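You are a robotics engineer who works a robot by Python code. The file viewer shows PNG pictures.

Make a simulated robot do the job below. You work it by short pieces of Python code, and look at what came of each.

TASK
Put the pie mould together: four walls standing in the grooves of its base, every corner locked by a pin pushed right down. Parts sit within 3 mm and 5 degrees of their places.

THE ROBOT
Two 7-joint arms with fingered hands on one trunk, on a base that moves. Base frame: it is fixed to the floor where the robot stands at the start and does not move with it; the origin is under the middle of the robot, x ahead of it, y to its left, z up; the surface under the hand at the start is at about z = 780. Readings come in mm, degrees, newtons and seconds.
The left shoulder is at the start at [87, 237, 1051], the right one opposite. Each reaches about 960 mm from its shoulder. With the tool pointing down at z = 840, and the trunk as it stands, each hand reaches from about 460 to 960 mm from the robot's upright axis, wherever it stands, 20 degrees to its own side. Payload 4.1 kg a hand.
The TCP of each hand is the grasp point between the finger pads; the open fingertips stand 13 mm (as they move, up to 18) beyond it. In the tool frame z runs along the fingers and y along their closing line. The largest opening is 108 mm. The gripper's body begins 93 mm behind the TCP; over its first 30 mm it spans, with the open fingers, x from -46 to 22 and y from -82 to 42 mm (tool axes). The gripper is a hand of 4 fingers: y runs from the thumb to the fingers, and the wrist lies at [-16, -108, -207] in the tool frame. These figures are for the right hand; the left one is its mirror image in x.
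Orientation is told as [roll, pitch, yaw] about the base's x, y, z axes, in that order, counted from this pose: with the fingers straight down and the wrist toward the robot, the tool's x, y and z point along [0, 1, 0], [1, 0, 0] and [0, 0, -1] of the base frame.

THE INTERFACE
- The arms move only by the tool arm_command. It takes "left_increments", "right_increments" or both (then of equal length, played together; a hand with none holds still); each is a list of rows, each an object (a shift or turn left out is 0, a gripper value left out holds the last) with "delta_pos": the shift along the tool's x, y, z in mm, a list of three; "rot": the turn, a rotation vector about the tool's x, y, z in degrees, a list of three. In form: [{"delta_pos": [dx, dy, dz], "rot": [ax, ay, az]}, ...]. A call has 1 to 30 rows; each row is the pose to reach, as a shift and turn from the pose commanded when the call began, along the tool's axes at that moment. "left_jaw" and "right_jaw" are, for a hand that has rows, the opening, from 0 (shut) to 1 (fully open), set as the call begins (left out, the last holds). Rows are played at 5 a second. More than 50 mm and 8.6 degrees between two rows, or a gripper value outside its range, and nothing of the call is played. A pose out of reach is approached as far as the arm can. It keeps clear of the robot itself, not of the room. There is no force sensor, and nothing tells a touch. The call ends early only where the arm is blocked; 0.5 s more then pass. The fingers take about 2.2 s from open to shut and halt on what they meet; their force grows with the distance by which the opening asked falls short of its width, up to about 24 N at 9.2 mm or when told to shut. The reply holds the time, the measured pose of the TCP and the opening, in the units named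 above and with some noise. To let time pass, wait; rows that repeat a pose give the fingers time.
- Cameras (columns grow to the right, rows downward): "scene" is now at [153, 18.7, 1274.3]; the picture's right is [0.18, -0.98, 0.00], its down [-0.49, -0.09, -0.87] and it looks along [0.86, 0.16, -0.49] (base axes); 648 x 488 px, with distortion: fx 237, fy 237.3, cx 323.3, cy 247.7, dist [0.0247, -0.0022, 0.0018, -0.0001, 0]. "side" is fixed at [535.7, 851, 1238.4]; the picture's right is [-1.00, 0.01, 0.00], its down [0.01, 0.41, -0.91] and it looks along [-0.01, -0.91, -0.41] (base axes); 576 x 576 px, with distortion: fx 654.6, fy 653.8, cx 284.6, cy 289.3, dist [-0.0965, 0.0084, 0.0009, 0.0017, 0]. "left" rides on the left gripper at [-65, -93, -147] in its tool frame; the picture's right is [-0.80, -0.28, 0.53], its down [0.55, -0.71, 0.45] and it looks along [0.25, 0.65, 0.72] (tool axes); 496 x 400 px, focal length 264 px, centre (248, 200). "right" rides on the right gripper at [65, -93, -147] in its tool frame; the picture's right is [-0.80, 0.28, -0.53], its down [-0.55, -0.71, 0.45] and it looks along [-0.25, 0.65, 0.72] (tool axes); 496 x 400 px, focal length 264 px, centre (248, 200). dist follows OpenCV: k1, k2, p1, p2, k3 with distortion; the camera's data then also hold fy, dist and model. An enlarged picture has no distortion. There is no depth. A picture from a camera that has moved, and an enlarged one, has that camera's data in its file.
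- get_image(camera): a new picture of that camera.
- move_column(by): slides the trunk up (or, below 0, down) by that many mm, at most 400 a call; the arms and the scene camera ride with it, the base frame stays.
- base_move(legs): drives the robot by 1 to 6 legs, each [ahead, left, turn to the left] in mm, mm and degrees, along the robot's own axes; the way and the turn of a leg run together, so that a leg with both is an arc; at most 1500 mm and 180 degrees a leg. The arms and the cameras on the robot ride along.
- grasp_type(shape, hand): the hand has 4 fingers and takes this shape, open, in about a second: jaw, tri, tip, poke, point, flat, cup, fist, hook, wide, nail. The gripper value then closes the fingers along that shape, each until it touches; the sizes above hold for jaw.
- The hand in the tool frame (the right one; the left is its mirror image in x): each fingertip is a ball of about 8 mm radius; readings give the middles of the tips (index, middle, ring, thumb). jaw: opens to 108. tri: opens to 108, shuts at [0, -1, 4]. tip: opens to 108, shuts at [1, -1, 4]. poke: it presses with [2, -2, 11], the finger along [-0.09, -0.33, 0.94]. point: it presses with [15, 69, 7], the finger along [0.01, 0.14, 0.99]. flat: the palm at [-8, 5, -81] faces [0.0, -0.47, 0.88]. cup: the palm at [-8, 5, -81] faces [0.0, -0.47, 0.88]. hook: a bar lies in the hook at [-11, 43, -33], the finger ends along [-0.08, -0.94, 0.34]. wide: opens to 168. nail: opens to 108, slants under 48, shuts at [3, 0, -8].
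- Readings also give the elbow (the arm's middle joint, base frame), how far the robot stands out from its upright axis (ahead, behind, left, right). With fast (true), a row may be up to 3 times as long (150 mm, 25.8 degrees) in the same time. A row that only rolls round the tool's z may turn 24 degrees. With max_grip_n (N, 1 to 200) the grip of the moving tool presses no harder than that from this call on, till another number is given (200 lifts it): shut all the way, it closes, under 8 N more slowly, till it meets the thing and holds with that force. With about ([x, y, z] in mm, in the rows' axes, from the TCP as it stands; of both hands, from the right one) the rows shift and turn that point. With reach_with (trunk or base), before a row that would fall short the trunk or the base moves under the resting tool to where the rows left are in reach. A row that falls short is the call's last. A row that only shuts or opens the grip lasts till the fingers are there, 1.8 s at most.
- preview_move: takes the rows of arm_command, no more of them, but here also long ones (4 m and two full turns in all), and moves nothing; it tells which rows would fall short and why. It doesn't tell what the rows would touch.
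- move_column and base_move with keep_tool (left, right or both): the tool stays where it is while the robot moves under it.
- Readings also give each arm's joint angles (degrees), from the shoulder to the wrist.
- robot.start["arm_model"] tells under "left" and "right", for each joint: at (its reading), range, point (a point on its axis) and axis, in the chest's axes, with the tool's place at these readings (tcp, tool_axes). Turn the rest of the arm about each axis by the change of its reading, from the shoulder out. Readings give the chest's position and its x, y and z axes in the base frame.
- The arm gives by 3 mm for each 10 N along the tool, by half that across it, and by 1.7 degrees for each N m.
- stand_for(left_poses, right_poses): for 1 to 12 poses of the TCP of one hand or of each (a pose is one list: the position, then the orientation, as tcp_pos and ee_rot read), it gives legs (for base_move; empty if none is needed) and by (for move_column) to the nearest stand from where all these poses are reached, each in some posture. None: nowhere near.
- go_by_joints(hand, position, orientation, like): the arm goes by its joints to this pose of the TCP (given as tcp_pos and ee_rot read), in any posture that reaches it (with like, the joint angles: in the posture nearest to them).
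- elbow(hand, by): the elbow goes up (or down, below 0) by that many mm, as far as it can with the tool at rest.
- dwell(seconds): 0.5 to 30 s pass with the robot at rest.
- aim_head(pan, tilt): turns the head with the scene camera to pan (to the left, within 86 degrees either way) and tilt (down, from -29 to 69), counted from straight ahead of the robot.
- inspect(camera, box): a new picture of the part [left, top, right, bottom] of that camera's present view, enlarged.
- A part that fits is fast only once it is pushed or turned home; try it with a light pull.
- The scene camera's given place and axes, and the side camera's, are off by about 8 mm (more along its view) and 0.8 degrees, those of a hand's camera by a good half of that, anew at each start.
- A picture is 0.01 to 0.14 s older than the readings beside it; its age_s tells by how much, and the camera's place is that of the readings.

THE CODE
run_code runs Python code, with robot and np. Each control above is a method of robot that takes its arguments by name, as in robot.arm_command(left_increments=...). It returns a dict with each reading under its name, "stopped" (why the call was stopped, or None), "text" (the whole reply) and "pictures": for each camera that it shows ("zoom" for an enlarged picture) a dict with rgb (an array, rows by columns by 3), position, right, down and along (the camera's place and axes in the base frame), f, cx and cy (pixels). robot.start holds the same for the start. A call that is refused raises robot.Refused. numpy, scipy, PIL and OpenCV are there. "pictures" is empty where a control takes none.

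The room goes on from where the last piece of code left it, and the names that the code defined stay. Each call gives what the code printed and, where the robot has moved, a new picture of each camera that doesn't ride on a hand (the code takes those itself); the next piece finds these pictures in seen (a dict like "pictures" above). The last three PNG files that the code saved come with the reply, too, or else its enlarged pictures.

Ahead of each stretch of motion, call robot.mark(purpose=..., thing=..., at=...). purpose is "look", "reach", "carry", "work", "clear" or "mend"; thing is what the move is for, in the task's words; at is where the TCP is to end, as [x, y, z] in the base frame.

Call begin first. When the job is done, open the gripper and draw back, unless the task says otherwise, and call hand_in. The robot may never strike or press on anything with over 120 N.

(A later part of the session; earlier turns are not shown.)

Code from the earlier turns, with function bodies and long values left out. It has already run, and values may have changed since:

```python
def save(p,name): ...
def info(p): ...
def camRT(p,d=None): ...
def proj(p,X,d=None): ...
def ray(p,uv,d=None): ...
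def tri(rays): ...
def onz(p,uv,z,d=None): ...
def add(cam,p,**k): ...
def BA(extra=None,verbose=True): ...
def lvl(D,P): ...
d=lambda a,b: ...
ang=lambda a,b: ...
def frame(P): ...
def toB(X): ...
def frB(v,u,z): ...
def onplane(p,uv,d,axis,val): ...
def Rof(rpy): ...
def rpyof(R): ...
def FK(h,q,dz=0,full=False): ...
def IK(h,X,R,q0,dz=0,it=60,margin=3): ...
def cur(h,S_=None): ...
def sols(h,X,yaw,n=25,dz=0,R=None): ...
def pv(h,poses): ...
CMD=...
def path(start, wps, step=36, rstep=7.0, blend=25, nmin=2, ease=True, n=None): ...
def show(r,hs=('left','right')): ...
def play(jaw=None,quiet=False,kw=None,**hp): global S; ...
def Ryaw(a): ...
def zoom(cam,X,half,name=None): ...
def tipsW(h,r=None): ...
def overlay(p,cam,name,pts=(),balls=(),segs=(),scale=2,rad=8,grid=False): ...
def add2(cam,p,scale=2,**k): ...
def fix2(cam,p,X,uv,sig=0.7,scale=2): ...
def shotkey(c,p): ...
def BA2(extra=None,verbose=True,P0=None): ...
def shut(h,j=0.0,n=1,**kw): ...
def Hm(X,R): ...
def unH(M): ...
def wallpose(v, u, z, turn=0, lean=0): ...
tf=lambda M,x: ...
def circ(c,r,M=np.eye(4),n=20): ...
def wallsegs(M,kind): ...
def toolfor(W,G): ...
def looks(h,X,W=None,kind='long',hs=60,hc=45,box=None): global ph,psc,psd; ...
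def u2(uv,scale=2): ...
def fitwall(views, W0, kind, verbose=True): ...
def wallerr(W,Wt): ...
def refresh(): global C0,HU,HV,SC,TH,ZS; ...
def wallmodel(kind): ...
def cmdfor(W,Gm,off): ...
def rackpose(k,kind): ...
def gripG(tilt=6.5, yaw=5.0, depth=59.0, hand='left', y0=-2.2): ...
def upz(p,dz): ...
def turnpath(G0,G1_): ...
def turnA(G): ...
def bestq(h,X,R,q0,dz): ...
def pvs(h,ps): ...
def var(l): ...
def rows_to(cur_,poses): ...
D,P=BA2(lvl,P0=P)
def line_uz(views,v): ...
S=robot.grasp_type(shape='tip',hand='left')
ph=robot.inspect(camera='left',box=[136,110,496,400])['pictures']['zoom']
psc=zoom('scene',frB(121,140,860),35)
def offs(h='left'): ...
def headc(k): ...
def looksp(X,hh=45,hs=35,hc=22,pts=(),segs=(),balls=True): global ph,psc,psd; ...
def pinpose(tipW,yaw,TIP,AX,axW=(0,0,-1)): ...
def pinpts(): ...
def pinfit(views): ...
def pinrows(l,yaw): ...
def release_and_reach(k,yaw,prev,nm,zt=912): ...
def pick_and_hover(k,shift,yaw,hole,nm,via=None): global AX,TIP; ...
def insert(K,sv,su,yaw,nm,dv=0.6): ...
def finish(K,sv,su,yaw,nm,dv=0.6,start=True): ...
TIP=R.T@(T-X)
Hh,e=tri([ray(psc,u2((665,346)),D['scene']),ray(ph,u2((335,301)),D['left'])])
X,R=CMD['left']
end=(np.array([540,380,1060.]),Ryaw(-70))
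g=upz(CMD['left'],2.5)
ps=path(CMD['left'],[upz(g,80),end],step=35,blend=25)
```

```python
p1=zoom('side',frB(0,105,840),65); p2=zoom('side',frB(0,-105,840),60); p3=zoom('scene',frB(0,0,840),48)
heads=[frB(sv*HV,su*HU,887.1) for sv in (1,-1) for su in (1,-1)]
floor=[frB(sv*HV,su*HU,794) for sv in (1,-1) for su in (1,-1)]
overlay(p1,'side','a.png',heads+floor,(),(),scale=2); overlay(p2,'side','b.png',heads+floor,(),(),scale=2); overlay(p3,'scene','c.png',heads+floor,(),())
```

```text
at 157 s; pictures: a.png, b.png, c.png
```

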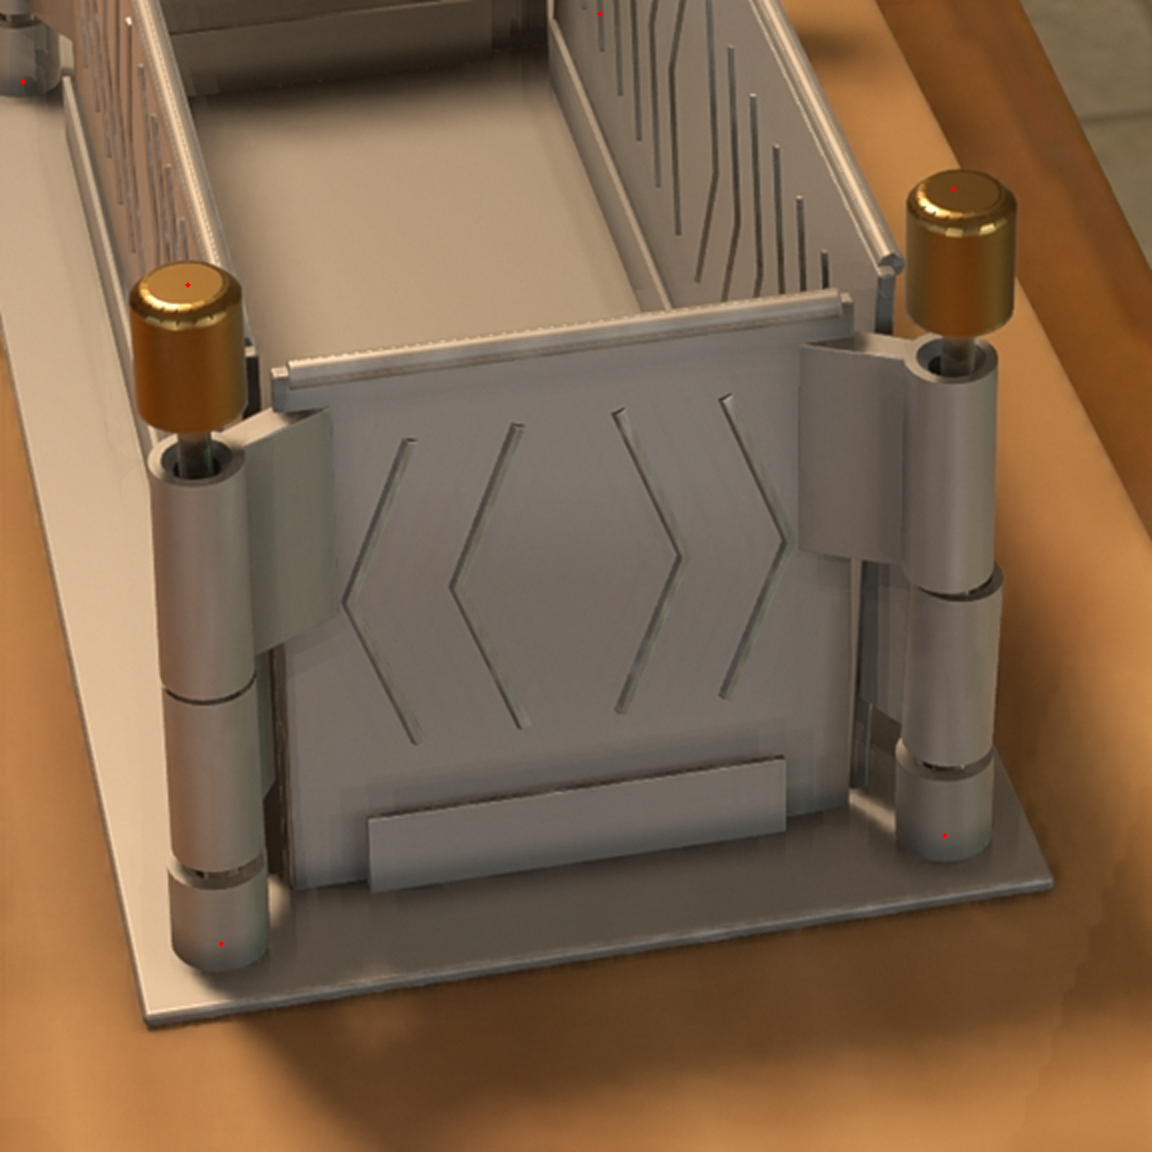

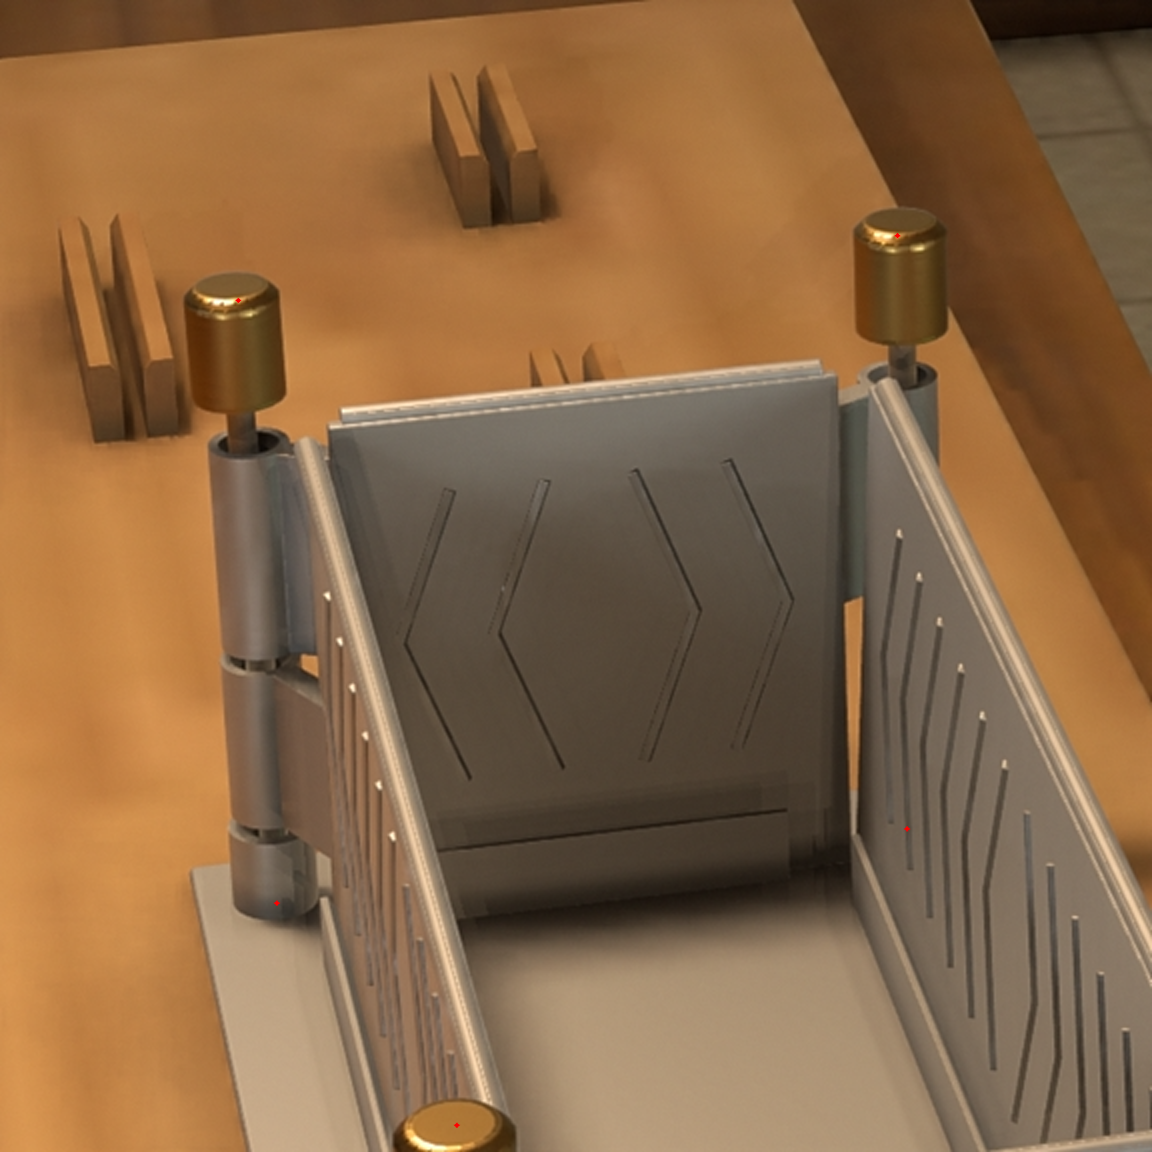

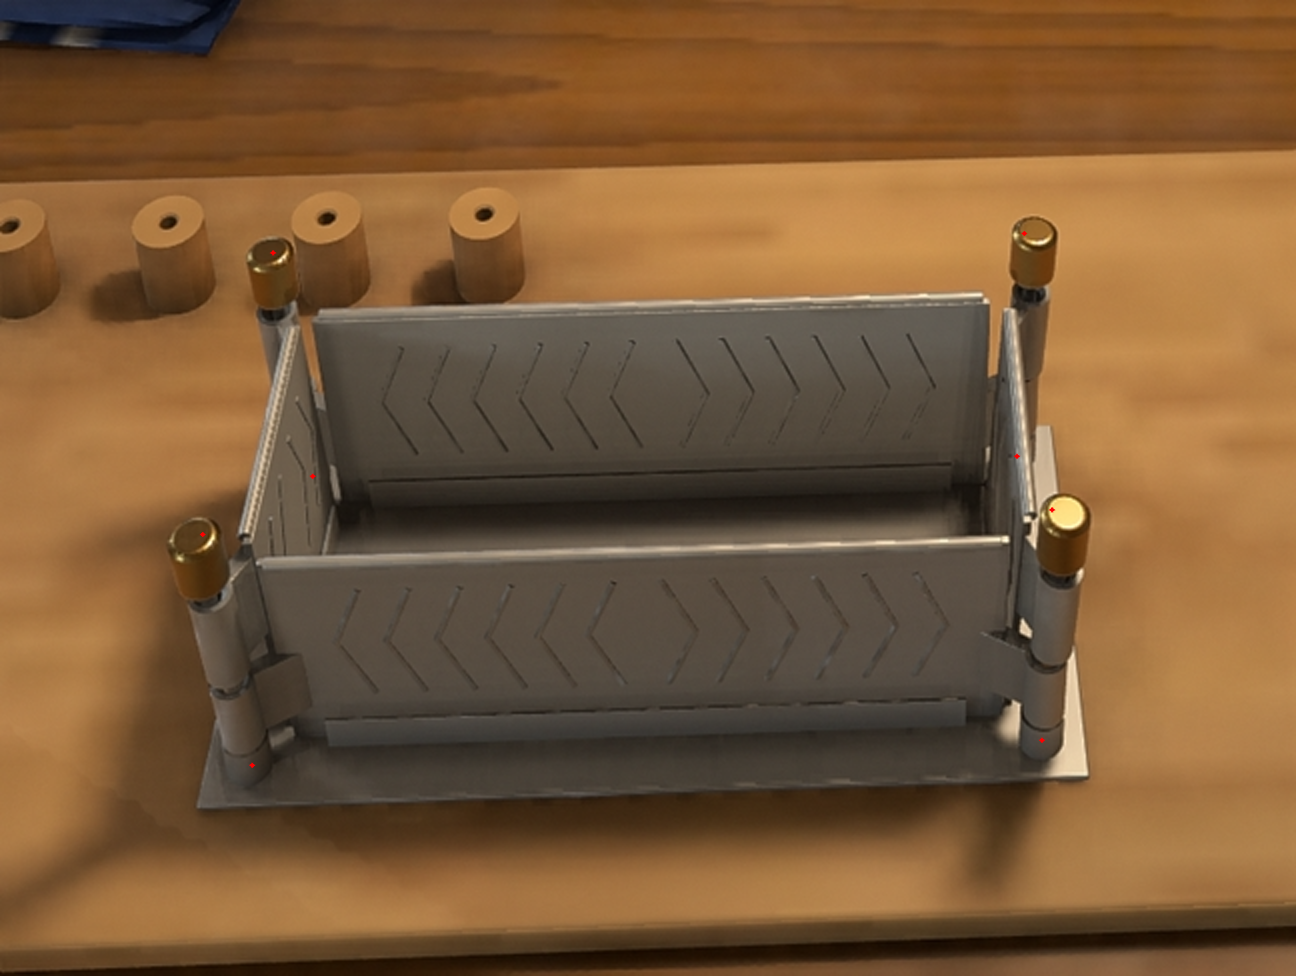

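```python
for nm,p,a_,b_ in (('FL head',p1,(186,285),(270,251)),('NL head',p1,(961,191),(195,534)),('FR head',p2,(232,287),(1034,233)),('NR head',p2,(900,222),(1066,511)),
                   ('plate NL',p1,(1053,882),(198,805)),('plate FR',p2,(190,870),(1051,427)),
                   ('long near, left top',p1,(893,258),(260,561)),('long near, right top',p2,(885,381),(1006,538)),('long far, right top',p2,(305,438),(982,294)),
                   ('short left near top',p1,(838,291),(243,531)),('short right near top',p2,(818,362),(1030,513)),('short right far top',p2,(343,409),(1008,311)),('short left far top',p1,(290,363),(292,327))):
    Q,e=tri([ray(p,u2(a_),D['side']),ray(p3,u2(b_),D['scene'])]); print(nm,toB(Q),np.round(e,2))
```

```text
FL head [ 45.32 105.82 887.48] [0.03 0.03]
NL head [-45.55 106.74 887.68] [0.07 0.07]
FR head [  45.26 -108.12  887.37] [0.39 0.39]
NR head [ -46.15 -108.54  887.55] [0.1 0.1]
plate NL [-55.69 116.94 793.98] [0.02 0.02]
plate FR [  55.69 -116.58  793.89] [0.44 0.44]
long near, left top [-41.02  93.71 871.1 ] [0.15 0.15]
long near, right top [-40.77 -94.26 870.65] [0.21 0.21]
long far, right top [ 38.19 -93.2  871.22] [0.22 0.22]
short left near top [-32.61  99.7  871.49] [0. 0.]
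short right near top [ -33.21 -101.15  870.83] [0.29 0.29]
short right far top [  32.05 -100.19  871.37] [0.45 0.45]
short left far top [ 32.94  99.42 871.06] [0.06 0.06]
at 157 s; pictures: none, as the robot has not moved
```

```python
q1=zoom('scene',frB(-45.1,-105.1,842),20); q2=zoom('scene',frB(45.1,-105.1,842),20); q3=zoom('scene',frB(-45.1,105.1,842),20)
def axpts(sv,su): return [frB(sv*HV,su*HU,z) for z in (794,805,819,832,848,864,869,878,887.4)]
overlay(q1,'scene','a.png',axpts(-1,-1),(),()); overlay(q2,'scene','b.png',axpts(1,-1),(),()); overlay(q3,'scene','c.png',axpts(-1,1),(),())
```

```text
at 157 s; pictures: a.png, b.png, c.png
```

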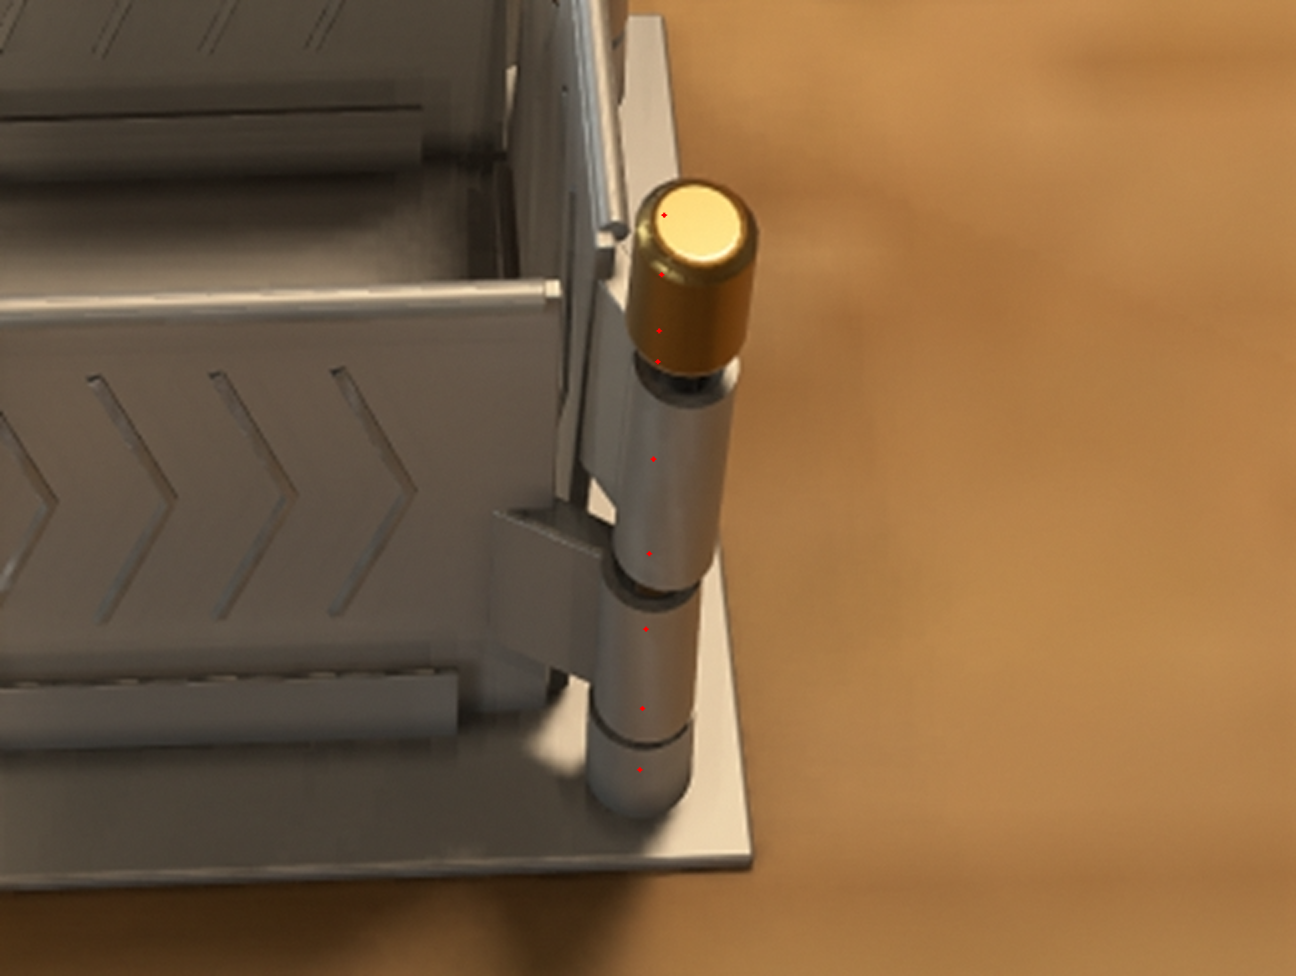

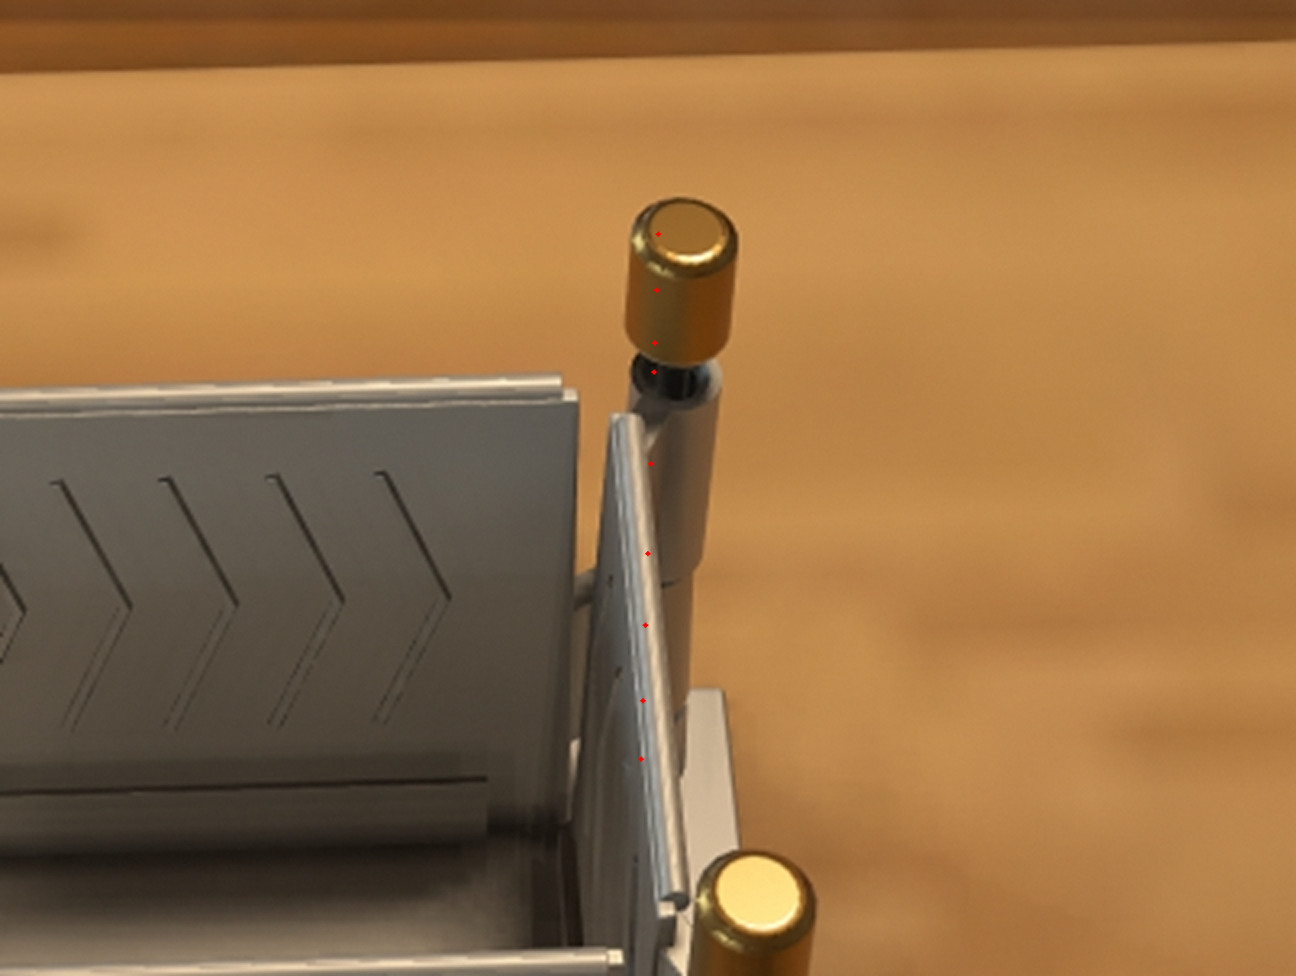

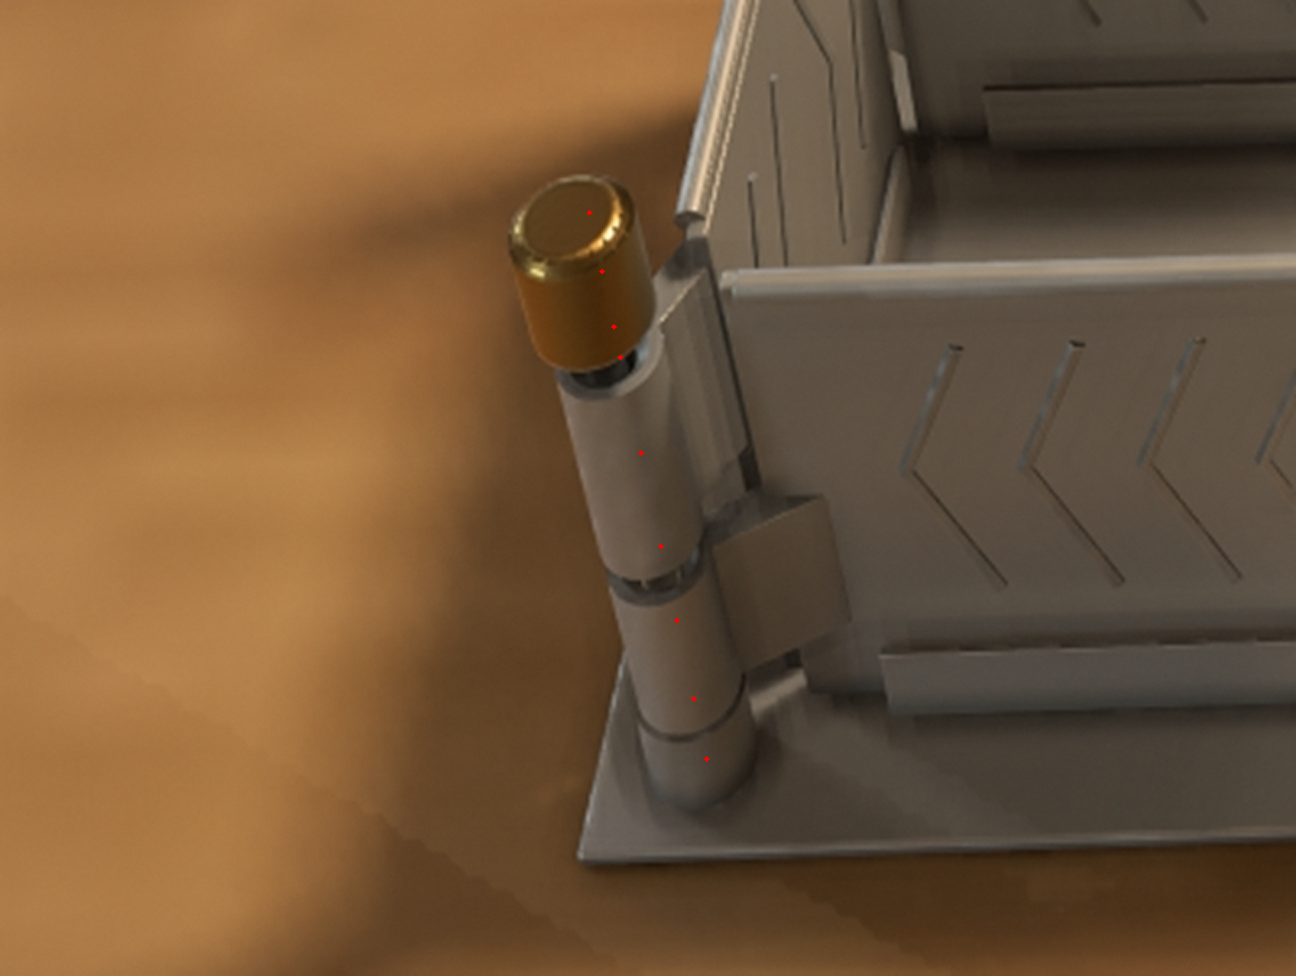

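Request:
hand_in()

```text
Handed in.
```

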